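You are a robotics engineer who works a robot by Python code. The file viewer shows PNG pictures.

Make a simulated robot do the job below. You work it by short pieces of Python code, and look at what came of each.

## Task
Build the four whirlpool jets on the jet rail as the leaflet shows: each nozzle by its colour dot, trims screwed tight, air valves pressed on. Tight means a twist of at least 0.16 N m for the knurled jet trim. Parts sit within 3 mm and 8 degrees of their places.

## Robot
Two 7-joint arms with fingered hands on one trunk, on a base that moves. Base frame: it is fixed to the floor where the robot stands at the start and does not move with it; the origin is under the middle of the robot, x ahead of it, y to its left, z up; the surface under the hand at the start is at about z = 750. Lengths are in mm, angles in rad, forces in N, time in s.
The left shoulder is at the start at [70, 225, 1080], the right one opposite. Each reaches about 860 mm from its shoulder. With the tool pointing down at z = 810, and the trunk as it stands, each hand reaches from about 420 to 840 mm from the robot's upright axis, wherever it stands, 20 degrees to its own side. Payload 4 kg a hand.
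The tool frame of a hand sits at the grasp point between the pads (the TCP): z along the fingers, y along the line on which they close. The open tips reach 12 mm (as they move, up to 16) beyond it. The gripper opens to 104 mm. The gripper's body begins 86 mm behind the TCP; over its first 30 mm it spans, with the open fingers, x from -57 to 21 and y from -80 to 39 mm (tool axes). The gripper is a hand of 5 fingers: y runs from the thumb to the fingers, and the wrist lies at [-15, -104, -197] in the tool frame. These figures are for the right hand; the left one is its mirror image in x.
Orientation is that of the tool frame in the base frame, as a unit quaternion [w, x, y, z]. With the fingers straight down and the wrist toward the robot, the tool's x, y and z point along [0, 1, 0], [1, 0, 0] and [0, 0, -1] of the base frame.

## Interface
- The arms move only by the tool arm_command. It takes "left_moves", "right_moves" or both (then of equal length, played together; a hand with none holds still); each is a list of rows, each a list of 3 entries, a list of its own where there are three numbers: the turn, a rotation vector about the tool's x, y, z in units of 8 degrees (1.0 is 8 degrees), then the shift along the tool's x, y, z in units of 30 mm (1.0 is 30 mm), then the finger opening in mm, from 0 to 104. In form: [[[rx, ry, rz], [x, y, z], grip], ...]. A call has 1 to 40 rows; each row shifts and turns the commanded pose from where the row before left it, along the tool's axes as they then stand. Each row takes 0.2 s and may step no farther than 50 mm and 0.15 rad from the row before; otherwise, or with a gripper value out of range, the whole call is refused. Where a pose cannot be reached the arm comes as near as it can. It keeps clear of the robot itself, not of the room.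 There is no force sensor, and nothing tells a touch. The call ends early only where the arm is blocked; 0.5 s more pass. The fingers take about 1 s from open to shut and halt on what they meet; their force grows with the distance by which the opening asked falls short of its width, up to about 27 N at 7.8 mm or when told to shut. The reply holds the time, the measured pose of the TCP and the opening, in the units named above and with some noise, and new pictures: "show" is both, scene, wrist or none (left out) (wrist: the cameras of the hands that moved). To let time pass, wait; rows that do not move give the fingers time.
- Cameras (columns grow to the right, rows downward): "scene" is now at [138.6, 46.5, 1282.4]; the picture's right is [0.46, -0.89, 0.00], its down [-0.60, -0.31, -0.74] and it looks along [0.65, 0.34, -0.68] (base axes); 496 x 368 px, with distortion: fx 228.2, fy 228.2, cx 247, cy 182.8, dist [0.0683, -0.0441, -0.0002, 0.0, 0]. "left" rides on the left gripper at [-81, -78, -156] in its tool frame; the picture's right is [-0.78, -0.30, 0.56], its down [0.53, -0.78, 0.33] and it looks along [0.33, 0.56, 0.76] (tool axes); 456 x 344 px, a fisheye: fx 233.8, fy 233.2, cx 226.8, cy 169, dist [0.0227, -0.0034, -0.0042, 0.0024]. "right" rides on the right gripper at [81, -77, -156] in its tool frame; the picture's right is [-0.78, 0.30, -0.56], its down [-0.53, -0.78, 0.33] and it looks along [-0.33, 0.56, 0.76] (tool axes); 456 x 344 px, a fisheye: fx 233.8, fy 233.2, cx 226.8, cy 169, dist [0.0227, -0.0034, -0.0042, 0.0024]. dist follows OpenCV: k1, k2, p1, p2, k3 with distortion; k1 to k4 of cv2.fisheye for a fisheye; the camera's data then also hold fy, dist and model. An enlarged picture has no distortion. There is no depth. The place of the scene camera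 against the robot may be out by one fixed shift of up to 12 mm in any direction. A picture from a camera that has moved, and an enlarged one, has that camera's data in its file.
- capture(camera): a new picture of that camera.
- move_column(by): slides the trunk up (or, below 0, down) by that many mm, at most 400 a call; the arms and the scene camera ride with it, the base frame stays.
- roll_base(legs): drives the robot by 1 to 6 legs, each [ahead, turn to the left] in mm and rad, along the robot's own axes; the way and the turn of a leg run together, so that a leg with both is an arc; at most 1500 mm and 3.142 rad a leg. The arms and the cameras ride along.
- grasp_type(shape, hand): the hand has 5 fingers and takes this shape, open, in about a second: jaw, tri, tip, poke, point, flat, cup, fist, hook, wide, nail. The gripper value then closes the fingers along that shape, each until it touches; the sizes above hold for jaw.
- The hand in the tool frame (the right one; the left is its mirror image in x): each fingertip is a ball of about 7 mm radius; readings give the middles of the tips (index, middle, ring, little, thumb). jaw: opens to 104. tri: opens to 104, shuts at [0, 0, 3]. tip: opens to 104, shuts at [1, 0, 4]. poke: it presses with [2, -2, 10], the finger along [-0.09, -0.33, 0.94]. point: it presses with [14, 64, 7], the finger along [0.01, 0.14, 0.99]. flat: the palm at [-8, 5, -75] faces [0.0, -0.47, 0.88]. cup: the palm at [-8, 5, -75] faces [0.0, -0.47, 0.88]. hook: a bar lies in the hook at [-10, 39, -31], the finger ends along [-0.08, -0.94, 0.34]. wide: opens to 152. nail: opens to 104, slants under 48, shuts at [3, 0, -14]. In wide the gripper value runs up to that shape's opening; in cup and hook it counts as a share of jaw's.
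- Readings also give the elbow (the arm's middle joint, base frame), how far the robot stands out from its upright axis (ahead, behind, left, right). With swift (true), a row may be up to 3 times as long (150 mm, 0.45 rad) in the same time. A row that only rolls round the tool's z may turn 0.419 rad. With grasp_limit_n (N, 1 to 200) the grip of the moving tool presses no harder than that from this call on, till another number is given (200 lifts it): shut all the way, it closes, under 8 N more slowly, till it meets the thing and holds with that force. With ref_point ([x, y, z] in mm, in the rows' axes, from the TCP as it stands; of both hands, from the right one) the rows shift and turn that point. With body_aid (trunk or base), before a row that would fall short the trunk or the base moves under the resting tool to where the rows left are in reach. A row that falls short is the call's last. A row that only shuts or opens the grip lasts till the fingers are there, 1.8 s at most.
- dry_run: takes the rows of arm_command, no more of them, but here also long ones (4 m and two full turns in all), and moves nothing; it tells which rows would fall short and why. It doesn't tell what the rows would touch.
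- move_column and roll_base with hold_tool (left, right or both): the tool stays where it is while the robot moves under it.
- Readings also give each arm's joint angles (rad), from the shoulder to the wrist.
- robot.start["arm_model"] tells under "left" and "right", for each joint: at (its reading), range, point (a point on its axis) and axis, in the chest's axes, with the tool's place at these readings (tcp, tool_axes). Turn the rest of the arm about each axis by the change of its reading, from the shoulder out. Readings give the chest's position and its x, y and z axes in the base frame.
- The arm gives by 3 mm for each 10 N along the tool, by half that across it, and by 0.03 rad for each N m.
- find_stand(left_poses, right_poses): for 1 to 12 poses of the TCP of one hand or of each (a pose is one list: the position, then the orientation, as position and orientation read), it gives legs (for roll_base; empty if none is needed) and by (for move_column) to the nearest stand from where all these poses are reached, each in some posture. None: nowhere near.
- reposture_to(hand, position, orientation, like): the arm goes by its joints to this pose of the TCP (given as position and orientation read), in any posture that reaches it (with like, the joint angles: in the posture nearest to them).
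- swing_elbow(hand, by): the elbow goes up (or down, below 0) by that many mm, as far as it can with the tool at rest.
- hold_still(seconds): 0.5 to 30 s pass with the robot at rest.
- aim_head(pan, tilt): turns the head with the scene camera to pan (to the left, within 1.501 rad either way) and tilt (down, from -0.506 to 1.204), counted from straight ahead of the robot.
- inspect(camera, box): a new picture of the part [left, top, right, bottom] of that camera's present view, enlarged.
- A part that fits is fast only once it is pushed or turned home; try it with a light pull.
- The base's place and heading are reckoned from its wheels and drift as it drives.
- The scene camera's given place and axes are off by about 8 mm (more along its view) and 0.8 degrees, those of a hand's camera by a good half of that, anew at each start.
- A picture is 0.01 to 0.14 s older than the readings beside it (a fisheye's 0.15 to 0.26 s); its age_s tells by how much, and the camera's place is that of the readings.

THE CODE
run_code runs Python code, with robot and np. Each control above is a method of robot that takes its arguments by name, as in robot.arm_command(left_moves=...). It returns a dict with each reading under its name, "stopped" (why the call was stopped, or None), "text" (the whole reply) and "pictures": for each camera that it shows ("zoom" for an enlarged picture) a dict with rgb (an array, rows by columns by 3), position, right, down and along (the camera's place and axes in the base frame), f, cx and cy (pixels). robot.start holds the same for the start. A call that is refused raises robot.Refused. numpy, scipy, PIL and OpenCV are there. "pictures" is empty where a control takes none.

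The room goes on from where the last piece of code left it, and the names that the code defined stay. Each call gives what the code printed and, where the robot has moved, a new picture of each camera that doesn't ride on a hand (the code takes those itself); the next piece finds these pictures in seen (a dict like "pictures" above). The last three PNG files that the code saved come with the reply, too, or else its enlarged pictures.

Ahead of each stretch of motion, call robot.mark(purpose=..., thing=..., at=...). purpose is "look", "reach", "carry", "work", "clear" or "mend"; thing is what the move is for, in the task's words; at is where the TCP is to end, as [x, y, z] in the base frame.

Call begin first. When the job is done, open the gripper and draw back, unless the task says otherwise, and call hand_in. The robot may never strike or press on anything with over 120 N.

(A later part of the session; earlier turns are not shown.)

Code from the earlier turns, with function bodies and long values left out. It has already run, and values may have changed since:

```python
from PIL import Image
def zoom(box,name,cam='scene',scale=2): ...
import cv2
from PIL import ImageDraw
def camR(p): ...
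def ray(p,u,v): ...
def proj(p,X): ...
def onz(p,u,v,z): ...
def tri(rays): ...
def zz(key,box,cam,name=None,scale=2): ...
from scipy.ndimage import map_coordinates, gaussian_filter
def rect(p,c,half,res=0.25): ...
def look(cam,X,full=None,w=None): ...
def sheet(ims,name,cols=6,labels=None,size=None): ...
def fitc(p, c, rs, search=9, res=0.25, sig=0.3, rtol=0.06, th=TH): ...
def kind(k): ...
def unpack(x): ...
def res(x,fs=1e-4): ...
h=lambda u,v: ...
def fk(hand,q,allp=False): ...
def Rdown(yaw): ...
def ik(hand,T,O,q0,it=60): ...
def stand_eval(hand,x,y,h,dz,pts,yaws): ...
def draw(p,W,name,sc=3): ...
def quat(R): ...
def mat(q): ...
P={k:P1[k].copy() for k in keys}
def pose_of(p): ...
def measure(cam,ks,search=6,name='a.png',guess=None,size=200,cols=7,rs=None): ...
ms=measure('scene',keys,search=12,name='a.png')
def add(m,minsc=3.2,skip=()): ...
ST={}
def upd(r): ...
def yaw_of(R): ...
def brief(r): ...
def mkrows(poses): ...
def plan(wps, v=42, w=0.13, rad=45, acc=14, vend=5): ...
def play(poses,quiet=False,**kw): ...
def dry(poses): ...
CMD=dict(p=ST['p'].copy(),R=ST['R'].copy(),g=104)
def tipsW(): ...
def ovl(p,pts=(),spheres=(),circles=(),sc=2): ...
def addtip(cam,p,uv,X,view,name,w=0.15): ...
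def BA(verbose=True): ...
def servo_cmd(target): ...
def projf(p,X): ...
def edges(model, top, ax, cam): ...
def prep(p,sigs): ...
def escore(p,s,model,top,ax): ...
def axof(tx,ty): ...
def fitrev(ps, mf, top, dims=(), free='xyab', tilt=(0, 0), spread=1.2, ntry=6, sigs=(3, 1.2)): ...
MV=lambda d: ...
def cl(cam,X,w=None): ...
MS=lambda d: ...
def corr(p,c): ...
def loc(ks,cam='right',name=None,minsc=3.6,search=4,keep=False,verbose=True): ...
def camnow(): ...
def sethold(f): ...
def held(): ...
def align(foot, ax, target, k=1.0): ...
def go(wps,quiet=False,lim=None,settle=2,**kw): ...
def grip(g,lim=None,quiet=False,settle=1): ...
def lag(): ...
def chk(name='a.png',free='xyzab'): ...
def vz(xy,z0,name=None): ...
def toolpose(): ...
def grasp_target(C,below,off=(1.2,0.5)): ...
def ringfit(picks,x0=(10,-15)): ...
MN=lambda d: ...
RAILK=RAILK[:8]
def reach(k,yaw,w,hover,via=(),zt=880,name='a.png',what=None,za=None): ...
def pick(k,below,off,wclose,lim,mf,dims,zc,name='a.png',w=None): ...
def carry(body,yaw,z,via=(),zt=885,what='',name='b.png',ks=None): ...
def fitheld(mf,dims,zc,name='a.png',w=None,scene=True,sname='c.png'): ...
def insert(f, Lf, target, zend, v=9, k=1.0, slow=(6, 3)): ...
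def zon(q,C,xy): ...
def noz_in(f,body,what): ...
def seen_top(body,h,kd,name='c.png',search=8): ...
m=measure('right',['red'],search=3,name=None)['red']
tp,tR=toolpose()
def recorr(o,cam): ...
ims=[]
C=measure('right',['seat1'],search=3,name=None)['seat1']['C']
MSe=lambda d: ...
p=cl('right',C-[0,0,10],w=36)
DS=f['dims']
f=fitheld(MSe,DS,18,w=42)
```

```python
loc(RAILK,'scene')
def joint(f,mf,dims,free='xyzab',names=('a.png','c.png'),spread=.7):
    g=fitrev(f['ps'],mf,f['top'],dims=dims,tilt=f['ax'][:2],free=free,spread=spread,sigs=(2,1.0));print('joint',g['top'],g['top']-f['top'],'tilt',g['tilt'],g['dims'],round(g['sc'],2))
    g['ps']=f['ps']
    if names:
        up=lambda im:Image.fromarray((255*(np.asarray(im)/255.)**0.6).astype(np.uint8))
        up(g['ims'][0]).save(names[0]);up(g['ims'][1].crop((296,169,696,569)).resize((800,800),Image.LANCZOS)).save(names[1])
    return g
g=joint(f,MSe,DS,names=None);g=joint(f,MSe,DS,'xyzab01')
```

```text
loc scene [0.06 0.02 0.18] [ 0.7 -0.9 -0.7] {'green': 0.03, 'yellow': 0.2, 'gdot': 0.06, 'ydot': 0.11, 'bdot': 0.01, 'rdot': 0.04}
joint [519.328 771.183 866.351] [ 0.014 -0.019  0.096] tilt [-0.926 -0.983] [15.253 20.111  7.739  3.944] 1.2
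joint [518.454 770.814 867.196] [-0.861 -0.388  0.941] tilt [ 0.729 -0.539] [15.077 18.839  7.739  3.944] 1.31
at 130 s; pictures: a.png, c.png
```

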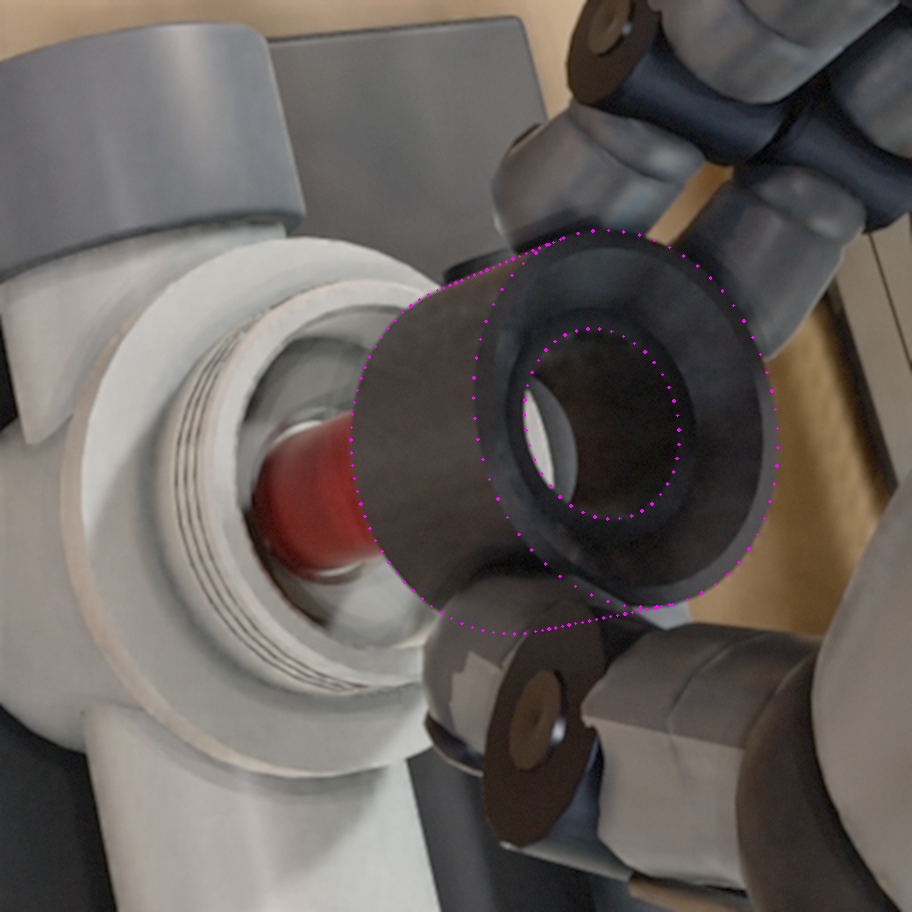

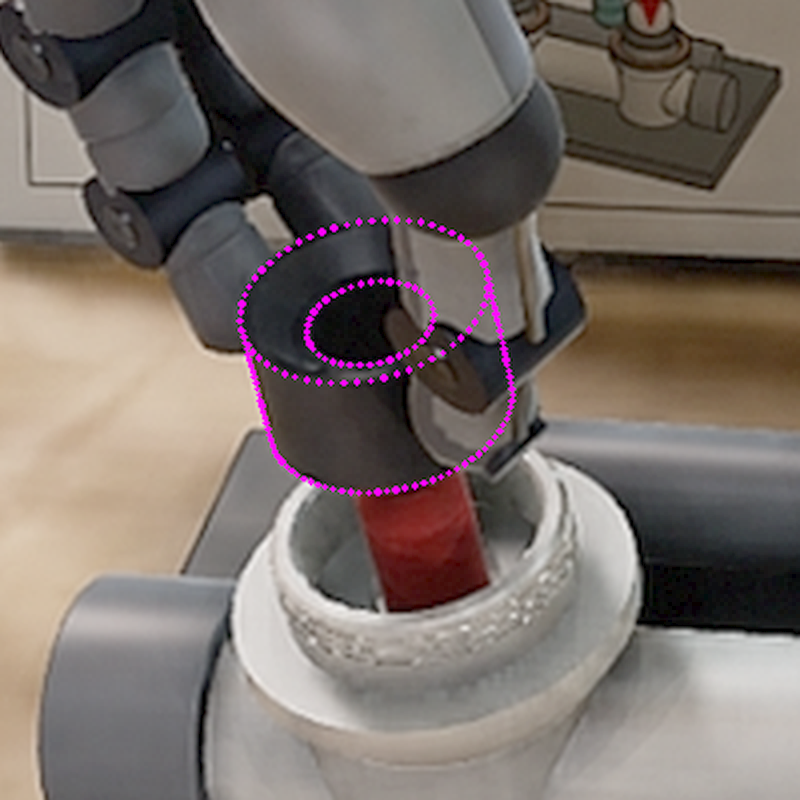

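```python
DS=np.array([15.1,18.9,7.7,3.95])
t,a=held();f1=fitrev(f['ps'][0],MSe,t,dims=DS,tilt=a[:2]);print(f1['top'],f1['tilt'],f1['top']-20*f1['ax'],g['top']-20*g['ax'])
def mix(a,b): x=a['ax']+b['ax'];return dict(top=(a['top']+b['top'])/2,ax=x/np.linalg.norm(x))
def seat_in(f,body):
    lag0=lag();insert(f,20,P[body],P[body][2]-7,slow=(9,3))
    loc(RAILK,verbose=False);t,a=held();p=cl('right',t-a*5,w=42);h=fitrev(p,lambda d:[('c',15.1,0,'all',60),('c',7.7,-3.95,'all')],t,free='xy',tilt=a[:2])
    print('dlag',lag()-lag0,'top shift',h['top']-t,'top rel',h['top']-P[body],h['sc']);Image.fromarray((255*(np.asarray(h['ims'][0])/255.)**0.6).astype(np.uint8)).save('b.png')
    assert np.linalg.norm(h['top']-t)<1.8 and (lag()-lag0)[2]<1.5,'check'
seat_in(mix(f1,g),'red')
```

```text
[519.022 771.072 866.255] [ 0.634 -0.499] [518.801 771.246 846.257] [518.199 771.003 847.199]
move [  2.087   2.848 -29.086]
t=131.8 stop=None p=[524.3 775.3 834.5] err=[ 0.9 -1.4  0.6] rerr=[ 0.13 -0.06 -0.01] yaw=66.0 w=22.1 elb=[453.7, 375.1, 967.6] q=[0.862, 0.476, -0.742, 1.389, 0.632, -1.216, 0.344] chestz=1152.2
dlag [-0.967  1.062  1.213] top shift [0.415 1.681 0.   ] top rel [ 0.247  2.041 14.646] 0.8123999971538466
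at 132 s; pictures: scene, b.png
```

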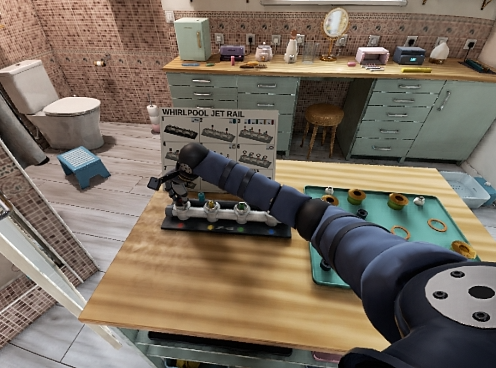

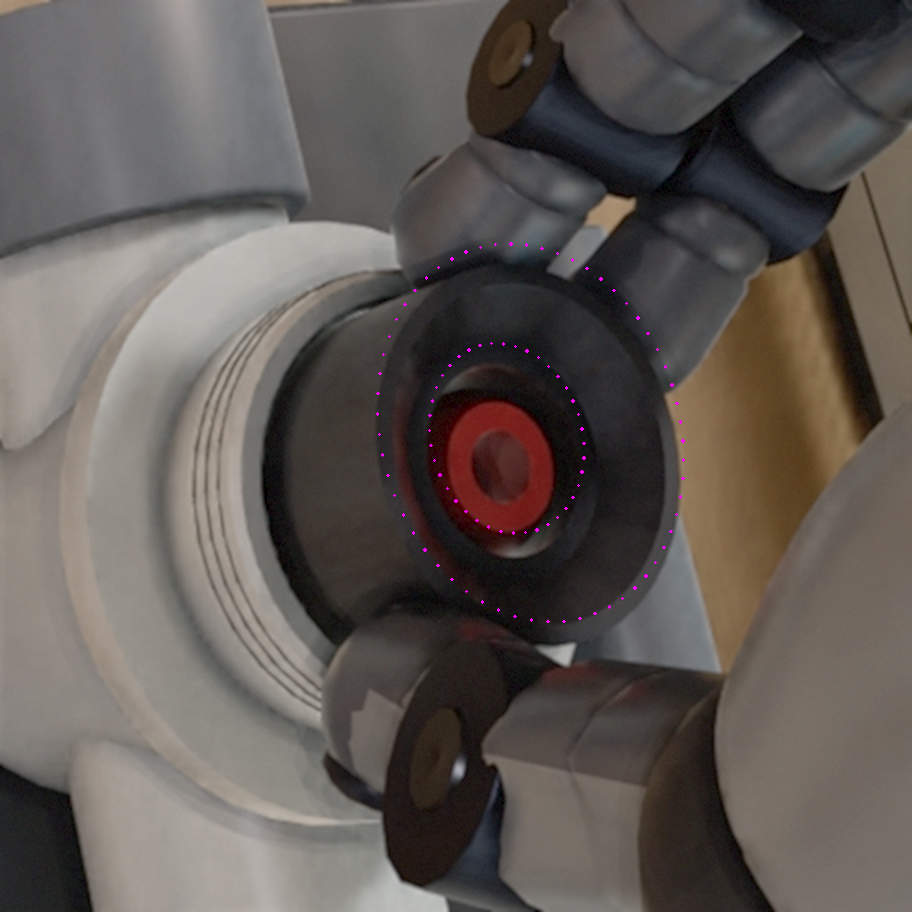

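```python
GAM=[1.0]
def prep(p,sigs):
    p['_R']=camR(p);lab=cv2.cvtColor((p['rgb'].astype(np.float32)/255)**GAM[0],cv2.COLOR_RGB2Lab);p['_g']={}
    for s in sigs: p['_g'][s]=[np.stack([gaussian_filter(lab[...,i],s,order=o) for i in range(3)],-1)*s for o in((0,1),(1,0))]
GAM[0]=0.55
def release(what,ws):
    robot.mark(purpose='clear',thing=what,at=(CMD['p']+[0,0,40]).round().tolist())
    play([(CMD['p'],CMD['R'],w) for w in ws],quiet=True)
release('black seat',(32,40))
mr=reach('seat2',62,44,800,via=[([620,500,872],64,44)],zt=878,what='black seat',za=842)
seen_top('red',8.3,'seat',search=5)
ovl(cl('right',P['seat2']-[0,0,5],w=80)).save('b.png')
```

```text
t=138.7 stop=None p=[714.5 220.1 799.5] err=[-1.  -1.1 -0.5] rerr=[-0.19 -0.31 -0.13] yaw=61.9 w=41.6 elb=[440.9, 38.3, 1175.7] q=[0.951, 1.778, -1.66, 1.358, 2.698, -0.545, -1.304] chestz=1149.5
loc right [ 1.19 -0.47  0.61] [0.9 0.8 2. ] {'ball1': 0.08, 'trim1': 0.04, 'seat3': 0.05, 'gas1': 0.09, 'trim2': 0.09, 'seat2': 0.02, 'ball3': 0.02, 'gas3': 0.03}
lag [ 0.098  1.362 -2.02 ]
red seat top rel [ 0.044 -0.051  7.5  ] 5.3 0.94
at 139 s; pictures: scene, a.png, c.png, b.png
```

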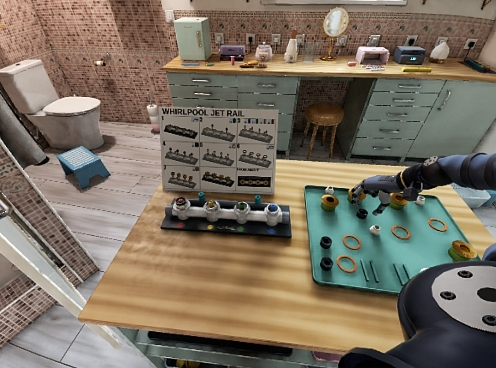

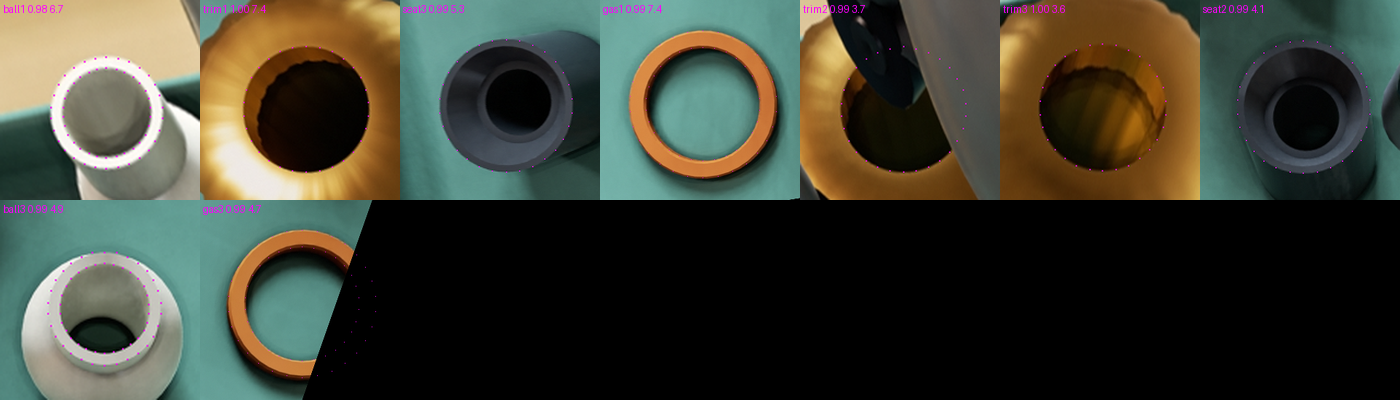

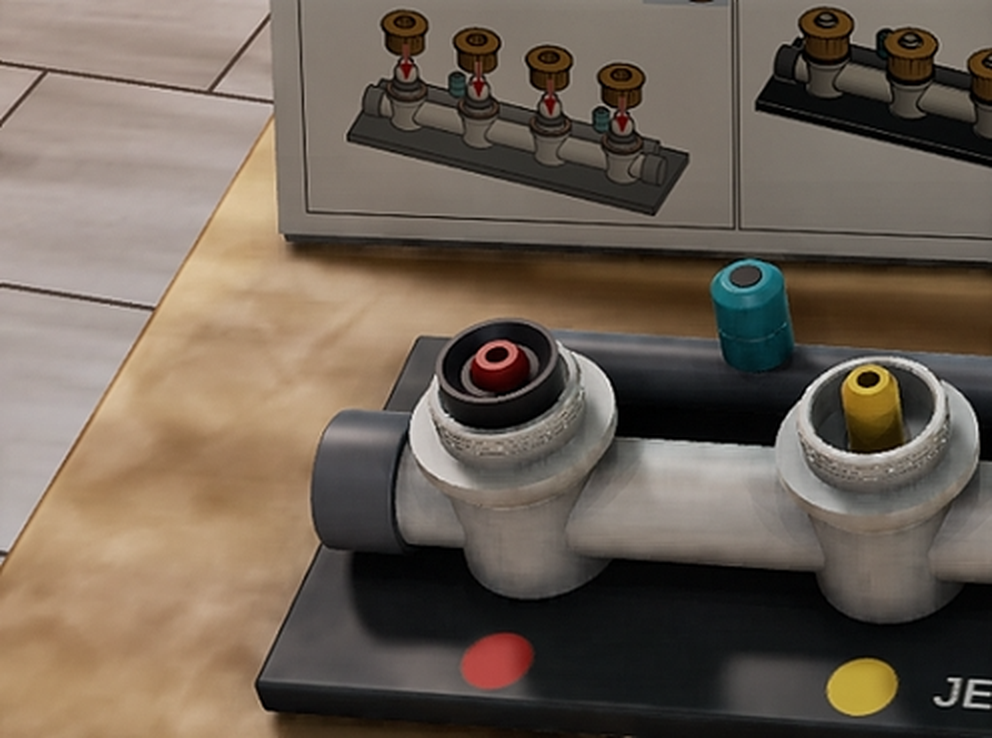

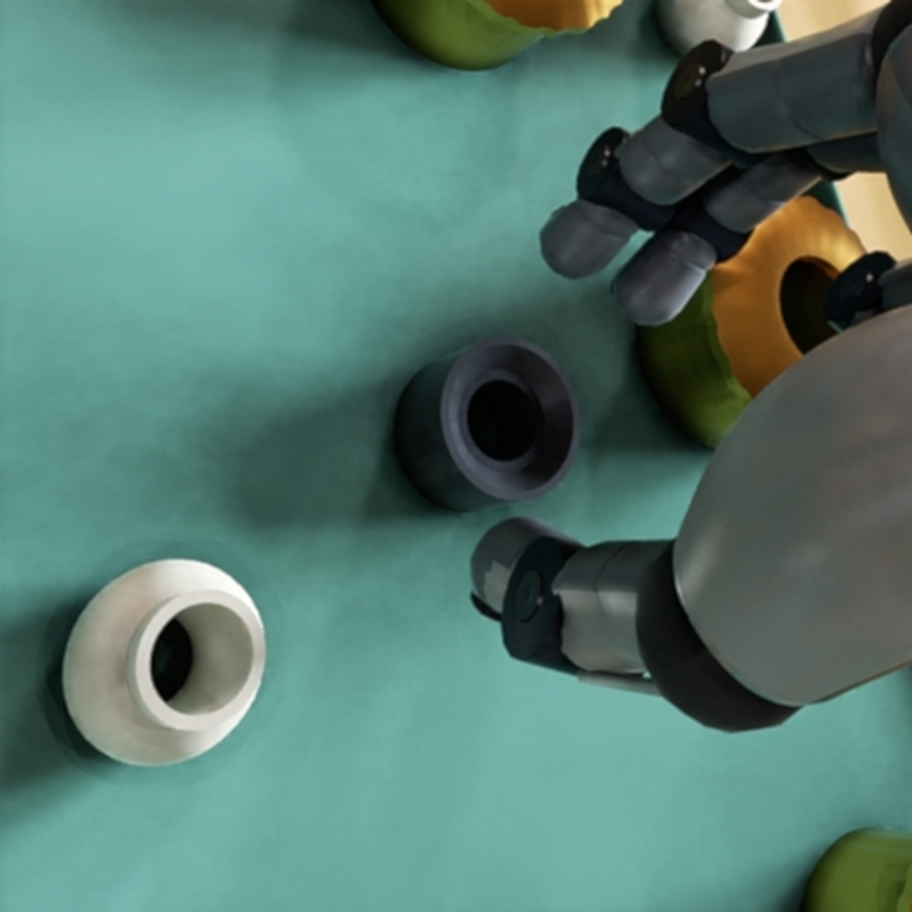

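```python
f=pick('seat2',2.2,(1.0,-0.8),38,7,MSe,DS,10,name='tmp.jpg',w=38)
assert f['sc']>1.0 and np.abs(f['tilt']).max()<5
mr=carry('yellow',62,863,via=[([620,480,885],62,None)],zt=885,what='black seat')
f=fitheld(MSe,DS,18,w=42,name='tmp.jpg',sname='tmp.jpg');g=joint(f,MSe,DS)
```

```text
corr [  1.513   1.299 -26.67 ]
t=141.0 stop=None p=[716.6 219.5 773.8] err=[-0.4 -3.   0.5] rerr=[-0.19 -0.31 -0.13] yaw=61.9 w=26.5 elb=[448.7, 47.9, 1164.3] q=[0.983, 1.723, -1.749, 1.3, 2.801, -0.522, -1.405] chestz=1149.5
[[9.3, 17.7, 4.1], [-8.2, 18.4, 3.0], [0.0, -20.9, 1.0]]
moved [-0.471 -1.069  0.   ] tilt [-0.463 -0.212] sc 1.69 lag [ 0.577  0.778 -0.863]
in tool [ 1.47  -1.479 -1.22 ]
t=145.2 stop=None p=[541.3 678.  863.7] err=[-2.6 -2.4  0.7] rerr=[ 0.19 -0.17 -0.02] yaw=62.0 w=23.7 elb=[498.3, 271.6, 1011.1] q=[0.867, 0.852, -0.874, 1.721, 0.812, -1.189, 0.562] chestz=1151.3
loc right [0.62 0.29 0.16] [-1.4  6.3 -0.3] {'green': 0.02, 'gdot': 0.02, 'ydot': 0.07, 'rdot': 0.03}
lag [-2.313  0.57  -1.735]
shift [0.141 0.179 0.   ] top [540.118 678.45  864.935] tilt [-0.469 -0.196] was [-0.772 -0.439] sc 1.59
joint [539.933 678.388 865.274] [-0.184 -0.063  0.339] tilt [-0.308 -0.2  ] [15.1  18.9   7.7   3.95] 1.4
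at 145 s; pictures: scene, b.png, a.png, c.png
```

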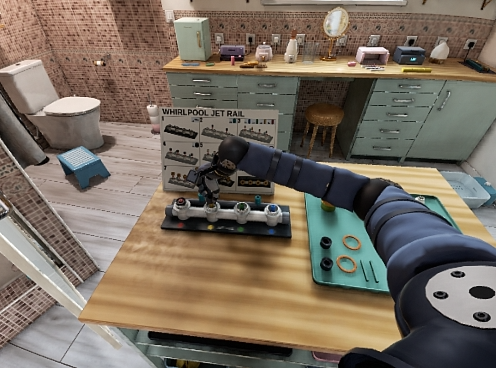

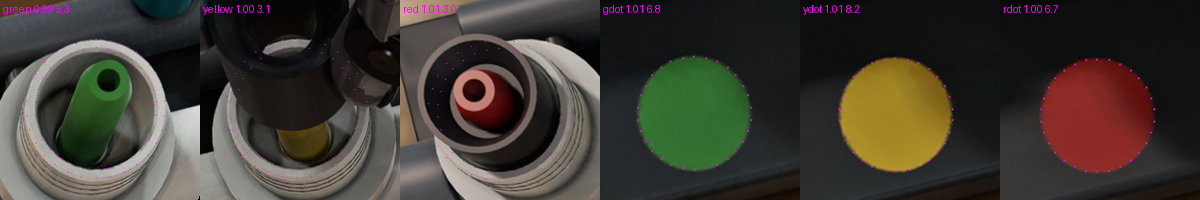

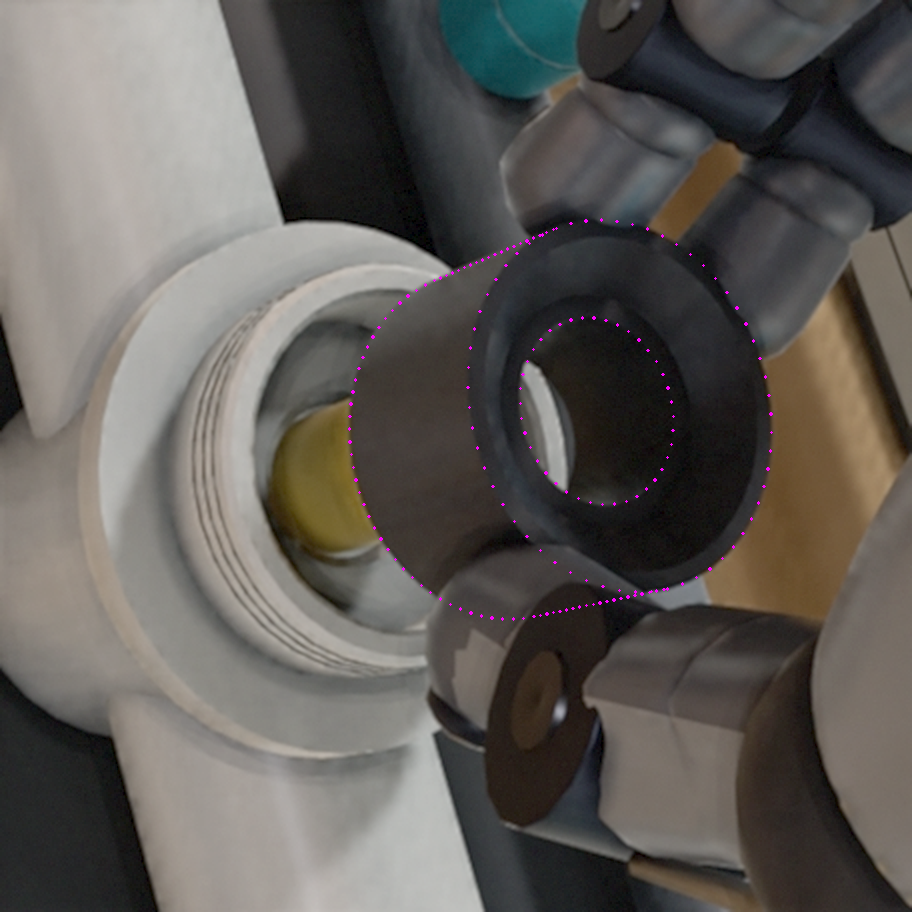

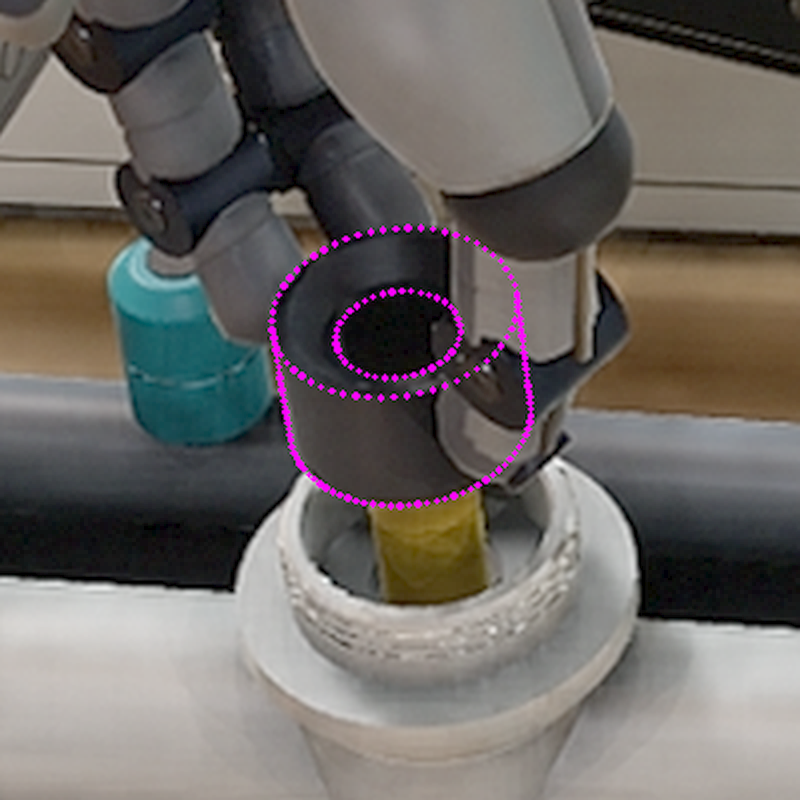

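```python
seat_in(mix(f,g),'yellow')
release('black seat',(32,40))
mr=reach('seat3',50,44,800,via=[([575,470,872],55,44)],zt=878,what='black seat',za=842)
seen_top('yellow',8,'seat',search=5)
```

```text
move [  3.368   1.994 -27.503]
t=147.3 stop=None p=[546.6 679.8 835.4] err=[-0.6 -2.6 -0.1] rerr=[ 0.14 -0.14 -0.02] yaw=62.0 w=23.4 elb=[495.5, 271.7, 1003.9] q=[0.831, 0.836, -0.885, 1.669, 0.792, -1.129, 0.545] chestz=1151.4
dlag [ 2.695 -1.163  1.136] top shift [-0.188  0.     0.   ] top rel [ 1.305 -0.487 13.355] 1.4148804932351835
t=152.4 stop=None p=[560.1 319.5 800.4] err=[-1.  -4.5  0.4] rerr=[ 0.18 -0.19 -0.24] yaw=49.8 w=42.8 elb=[421.5, 28.6, 1216.5] q=[0.735, 1.906, -1.536, 2.136, 0.429, -0.293, 1.216] chestz=1150.9
loc right [-0.13 -1.06 -0.22] [3.4 0.4 2.3] {'seat3': 0.05, 'seat4': 0.03, 'gas1': 0.09, 'gas2': 0.04, 'ball3': 0.1, 'gas3': 0.03}
lag [ 0.227 -1.556 -1.286]
yellow seat top rel [ 0.143 -0.233  7.396] 4.2 0.94
at 152 s; pictures: scene, b.png, a.png, c.png
```

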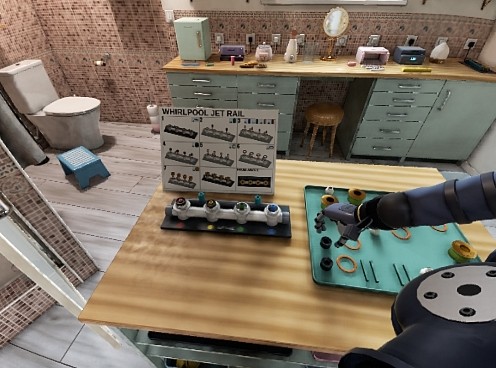

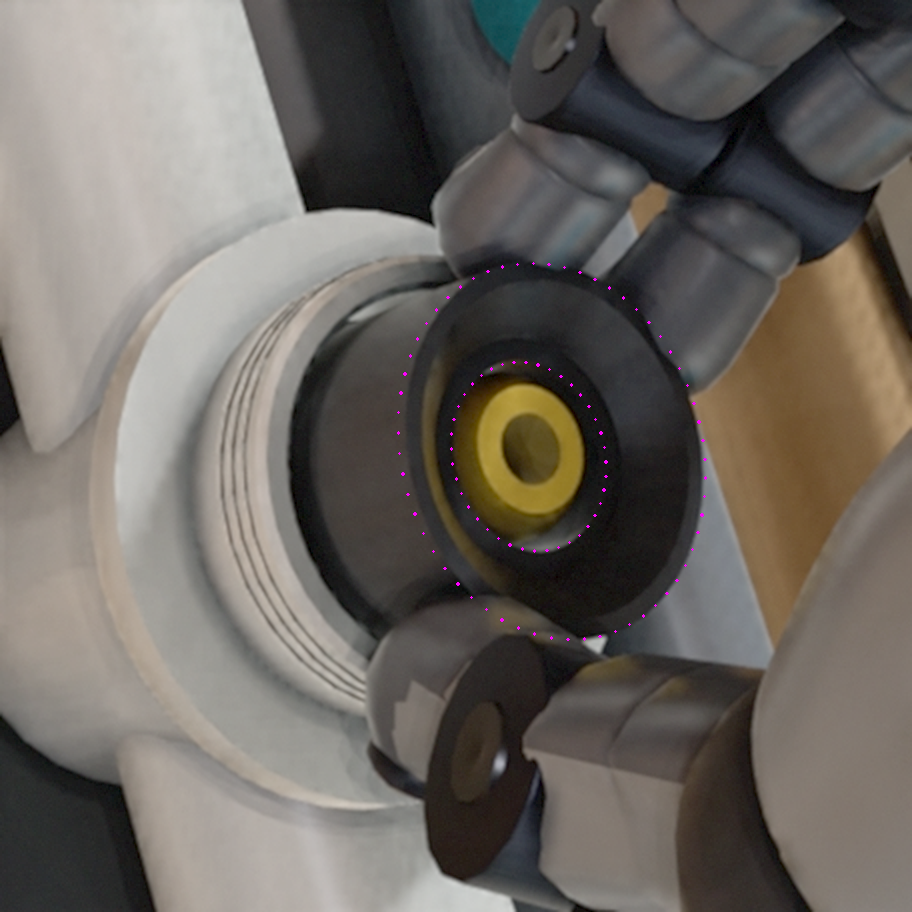

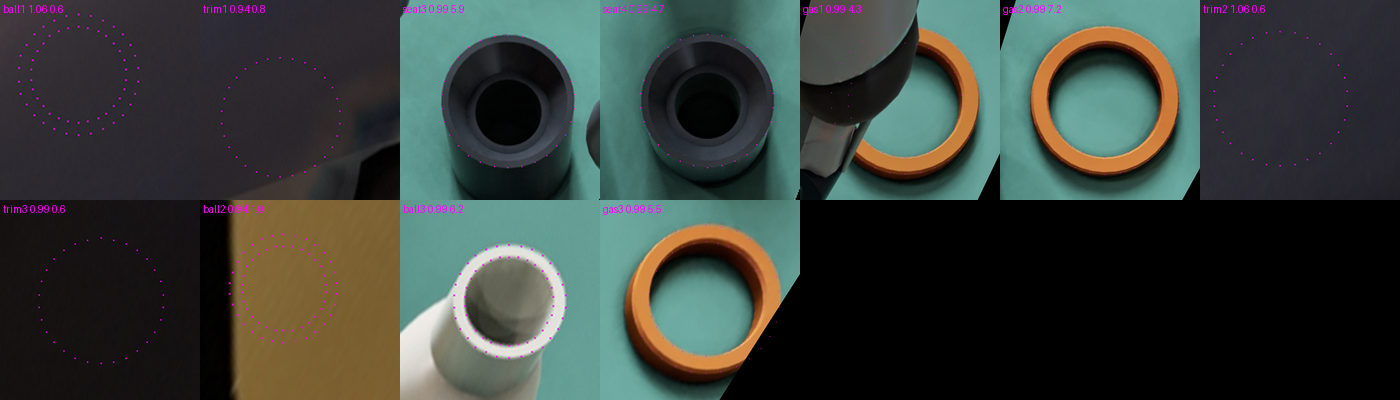

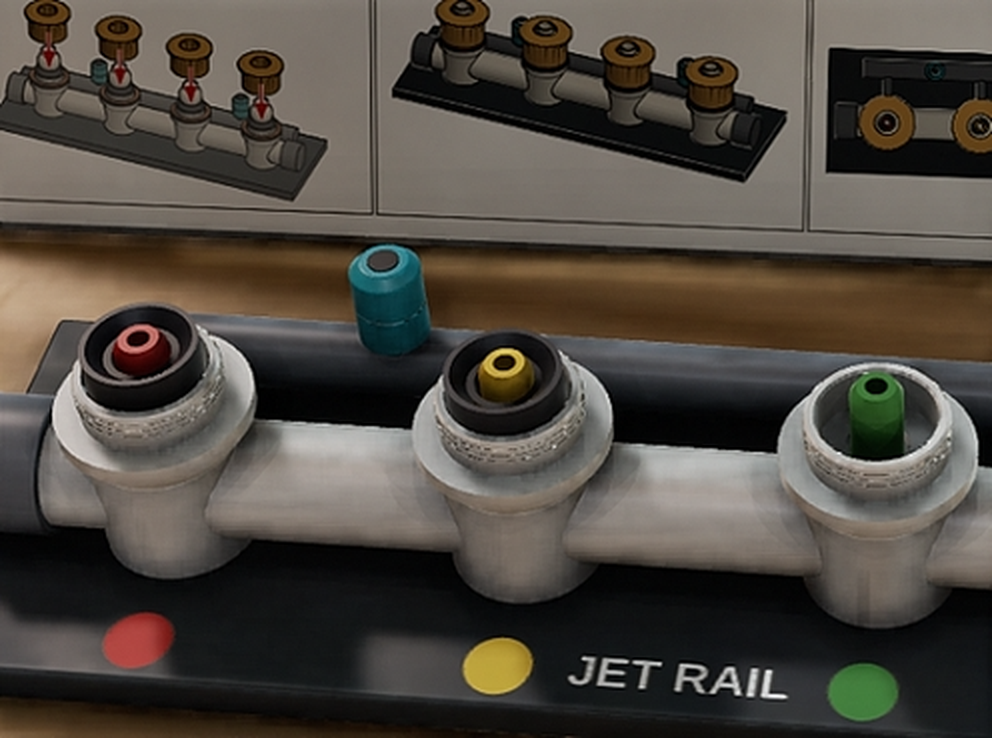

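```python
f=pick('seat3',2.4,(1.0,-0.8),38,7,MSe,DS,10,name='tmp.jpg',w=38)
assert f['sc']>1.0 and np.abs(f['tilt']).max()<5
OFFR=np.array([1.8,2.2])
mr=carry('green',55,863,via=[([570,470,885],53,None)],zt=885,what='black seat')
f=fitheld(MSe,DS,18,w=42,name='tmp.jpg',sname='tmp.jpg');g=joint(f,MSe,DS)
```

```text
corr [  2.241   2.164 -27.33 ]
t=154.8 stop=None p=[564.3 323.6 772.3] err=[ 0.9 -2.5 -0.4] rerr=[ 0.18 -0.19  0.01] yaw=50.0 w=25.9 elb=[428.6, 35.5, 1197.3] q=[0.82, 1.831, -1.655, 2.077, 0.309, -0.3, 1.302] chestz=1150.9
[[8.6, 18.5, 4.3], [-9.3, 18.9, 3.8], [0.0, -20.5, 3.5]]
moved [0.936 1.207 0.   ] tilt [-0.536 -1.035] sc 1.86 lag [ 1.307 -0.535 -1.145]
in tool [ 1.516 -0.562 -2.185]
t=157.8 stop=None p=[566.3 588.1 862.2] err=[-2.  -0.5 -0.8] rerr=[ 0.22 -0.07  0.09] yaw=55.1 w=23.1 elb=[496.7, 185.1, 1036.4] q=[0.661, 1.107, -0.731, 1.909, 0.843, -1.145, 0.66] chestz=1150.6
loc right [ 0.44 -0.66 -0.9 ] [0.4 2.9 3.4] {'blue': 0.07, 'gdot': 0.04, 'ydot': 0.1, 'bdot': 0.03, 'rdot': 0.05}
lag [-0.107 -0.844 -0.784]
shift [-0.314  0.141  0.   ] top [565.241 587.026 866.006] tilt [-2.133  1.331] was [-0.417 -0.955] sc 1.62
joint [565.289 587.014 865.93 ] [ 0.048 -0.012 -0.077] tilt [-1.881  1.304] [15.1  18.9   7.7   3.95] 1.39
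at 158 s; pictures: scene, b.png, a.png, c.png
```

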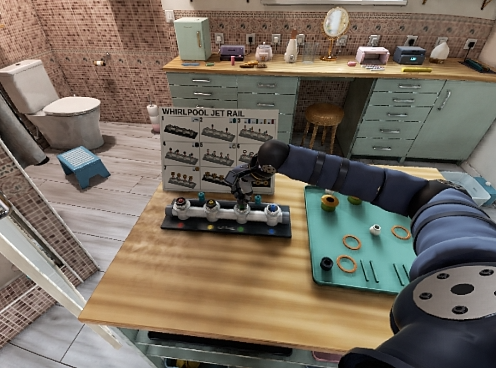

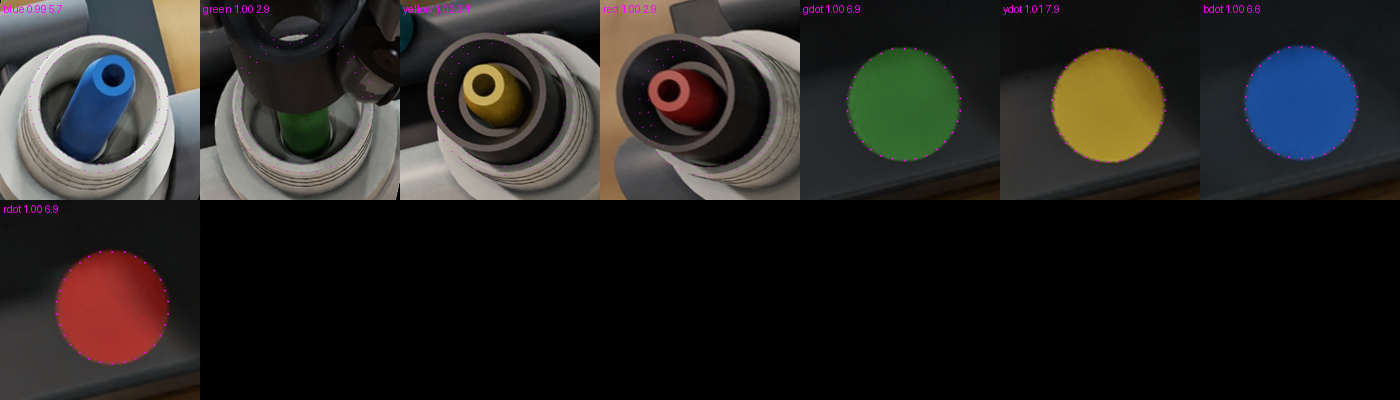

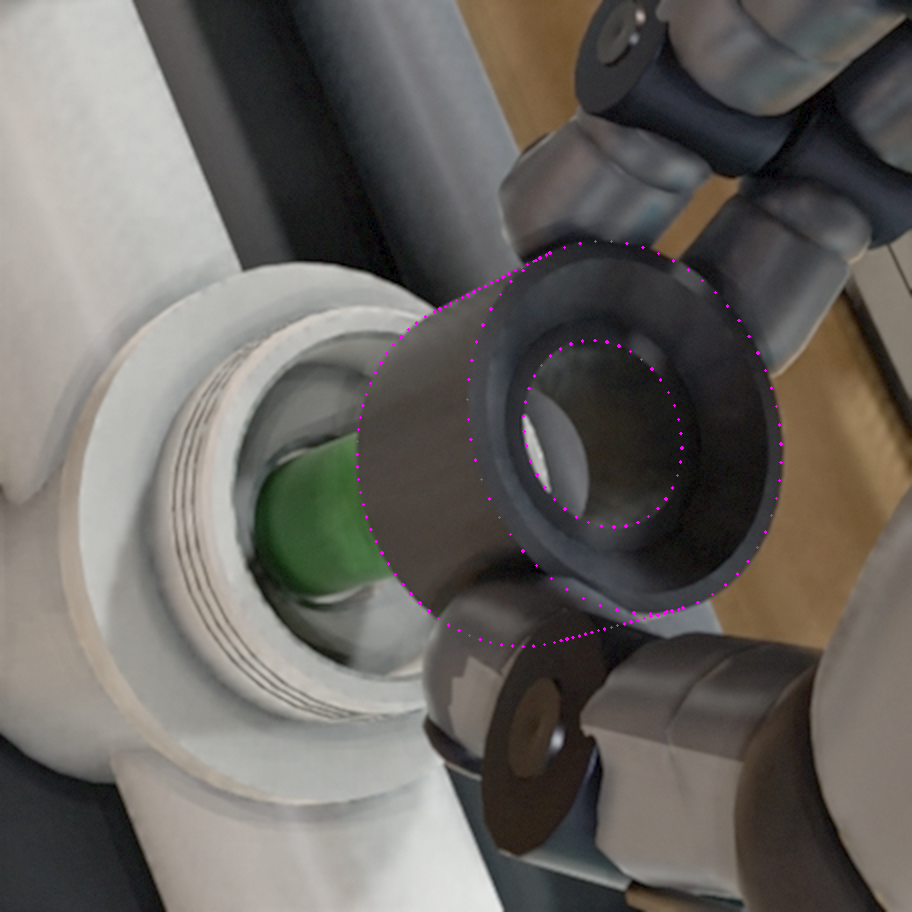

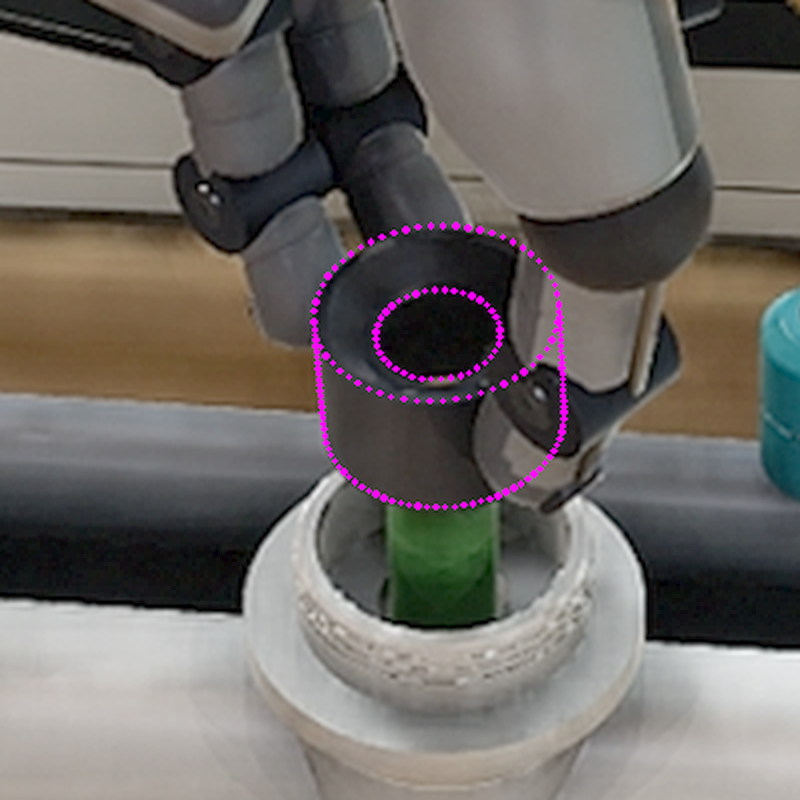

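```python
seat_in(mix(f,g),'green')
release('black seat',(32,40))
mr=reach('seat4',46,44,800,via=[([550,470,872],50,44)],zt=878,what='black seat',za=838)
seen_top('green',8,'seat',search=5)
```

```text
move [  1.093   0.466 -28.4  ]
t=160.0 stop=None p=[568.8 586.  834.8] err=[-0.6 -3.1  0.2] rerr=[-0.34 -0.04 -0.02] yaw=55.0 w=23.2 elb=[493.7, 179.0, 1027.1] q=[0.609, 1.098, -0.735, 1.862, 0.845, -1.059, 0.651] chestz=1150.6
dlag [-0.593  0.452  0.312] top shift [-0.005 -0.081  0.   ] top rel [ 0.211 -0.373 13.795] 1.7221642756079456
t=164.9 stop=None p=[491.2 314.7 800.3] err=[-0.8 -2.8  0.3] rerr=[0.04 0.11 0.21] yaw=46.2 w=42.4 elb=[412.2, 29.3, 1235.7] q=[0.639, 1.957, -1.587, 2.365, -0.037, -0.483, 1.702] chestz=1150.6
loc right [ 0.45 -0.33  0.02] [1.5 3.  1.4] {'seat4': 0.05, 'gas2': 0.03}
lag [ 0.713 -1.798  0.143]
green seat top rel [ 0.194 -0.511  8.184] 3.9 0.99
at 165 s; pictures: scene, b.png, a.png, c.png
```

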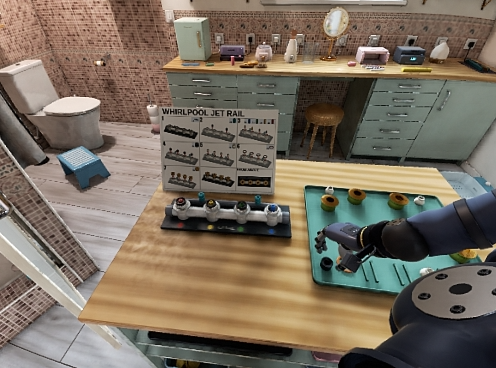

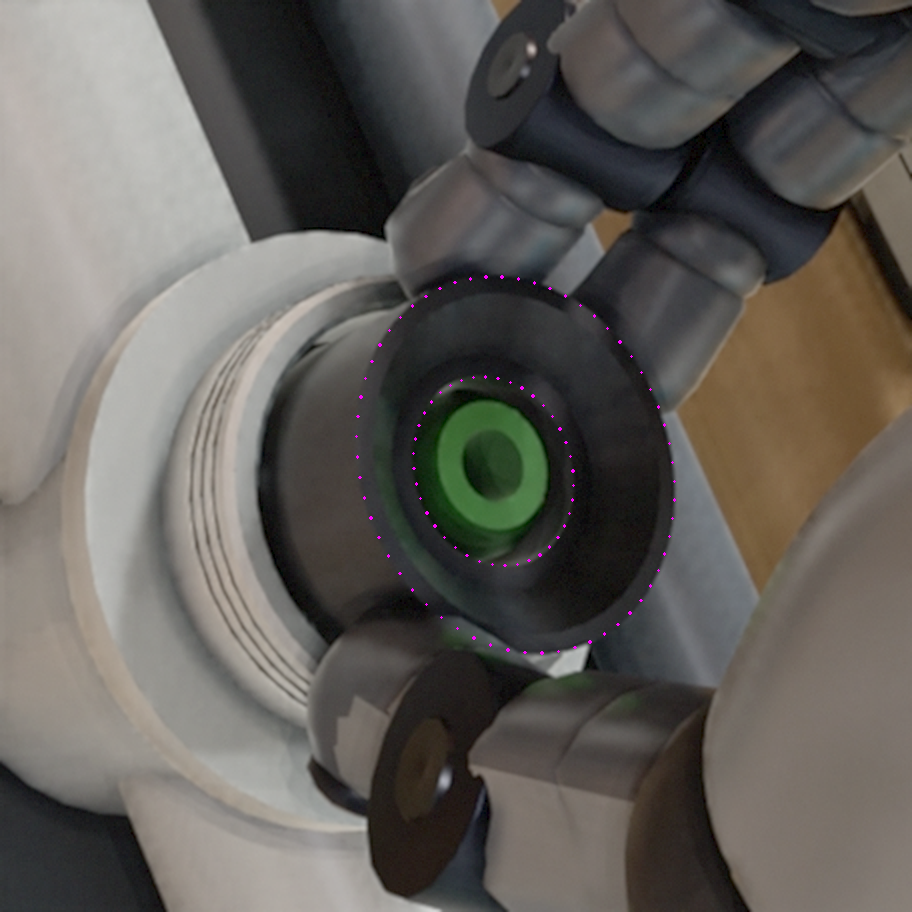

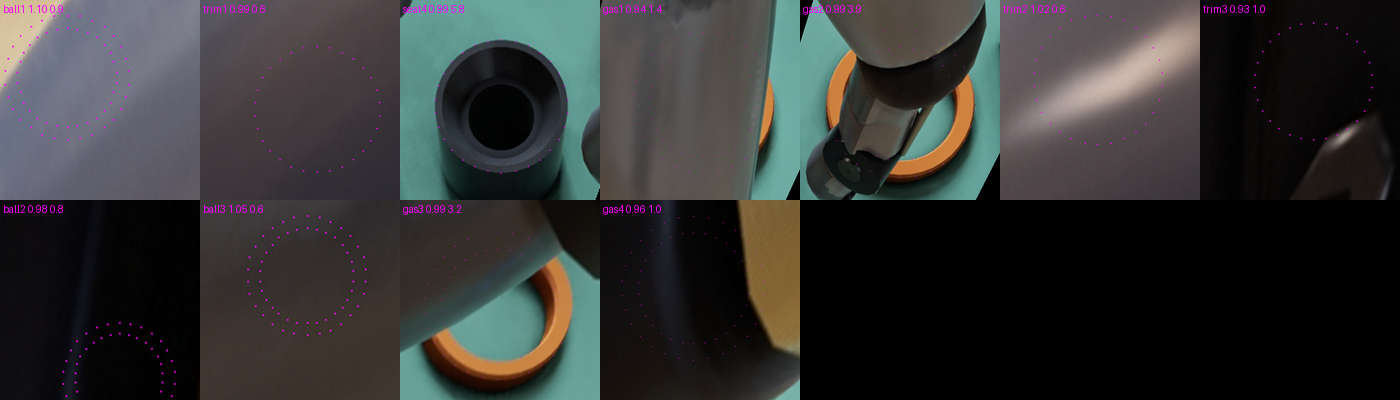

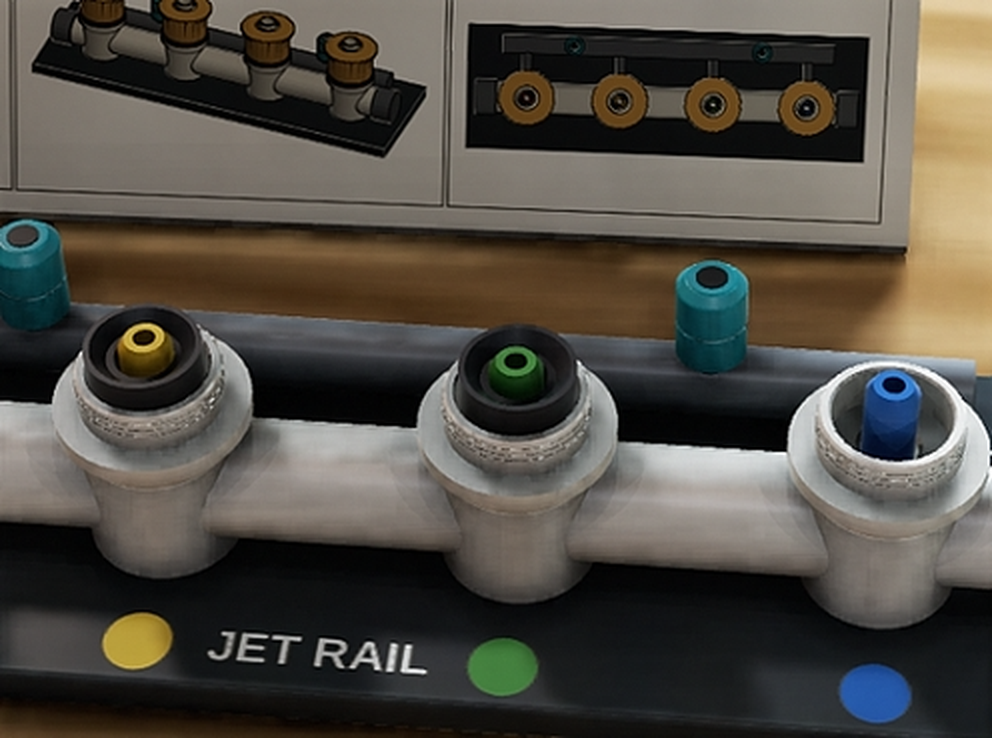

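```python
f=pick('seat4',2.4,(1.2,-0.8),38,7,MSe,DS,10,name='tmp.jpg',w=38)
assert f['sc']>1.0 and np.abs(f['tilt']).max()<5
mr=carry('blue',50,863,via=[([545,410,880],48,None)],zt=882,what='black seat')
f=fitheld(MSe,DS,18,w=42,name='tmp.jpg',sname='tmp.jpg');g=joint(f,MSe,DS)
```

```text
corr [  2.511   2.006 -28.317]
t=167.5 stop=None p=[493.8 316.5 771.1] err=[-0.7 -3.  -0.6] rerr=[-0.06  0.15  0.21] yaw=46.2 w=26.1 elb=[425.6, 35.4, 1210.9] q=[0.674, 1.871, -1.672, 2.3, -0.131, -0.51, 1.765] chestz=1150.6
[[9.2, 18.8, 3.5], [-8.7, 19.3, 4.0], [-0.1, -19.8, 1.9]]
moved [0.649 0.154 0.   ] tilt [-0.576  0.194] sc 1.74 lag [ 1.581 -1.963 -0.118]
in tool [ 1.529 -0.208 -2.951]
t=170.6 stop=None p=[592.1 492.  863.9] err=[ 0.6 -3.3  0.9] rerr=[ 0.18 -0.19 -0.13] yaw=49.9 w=25.1 elb=[466.8, 96.5, 1063.2] q=[0.079, 1.311, -0.201, 2.023, 0.911, -1.038, 0.654] chestz=1150.2
loc right [ 0.2  -0.51 -0.27] [1.2 1.9 1.6] {'gdot': 0.04, 'ydot': 0.05, 'bdot': 0.04, 'rdot': 0.04}
lag [ 0.454 -1.347 -0.547]
shift [0.227 0.428 0.   ] top [589.787 493.976 867.101] tilt [-1.443  1.625] was [-0.969 -0.05 ] sc 1.69
joint [588.956 493.917 868.345] [-0.831 -0.059  1.244] tilt [-1.082  1.627] [15.1  18.9   7.7   3.95] 1.75
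at 171 s; pictures: scene, b.png, a.png, c.png
```

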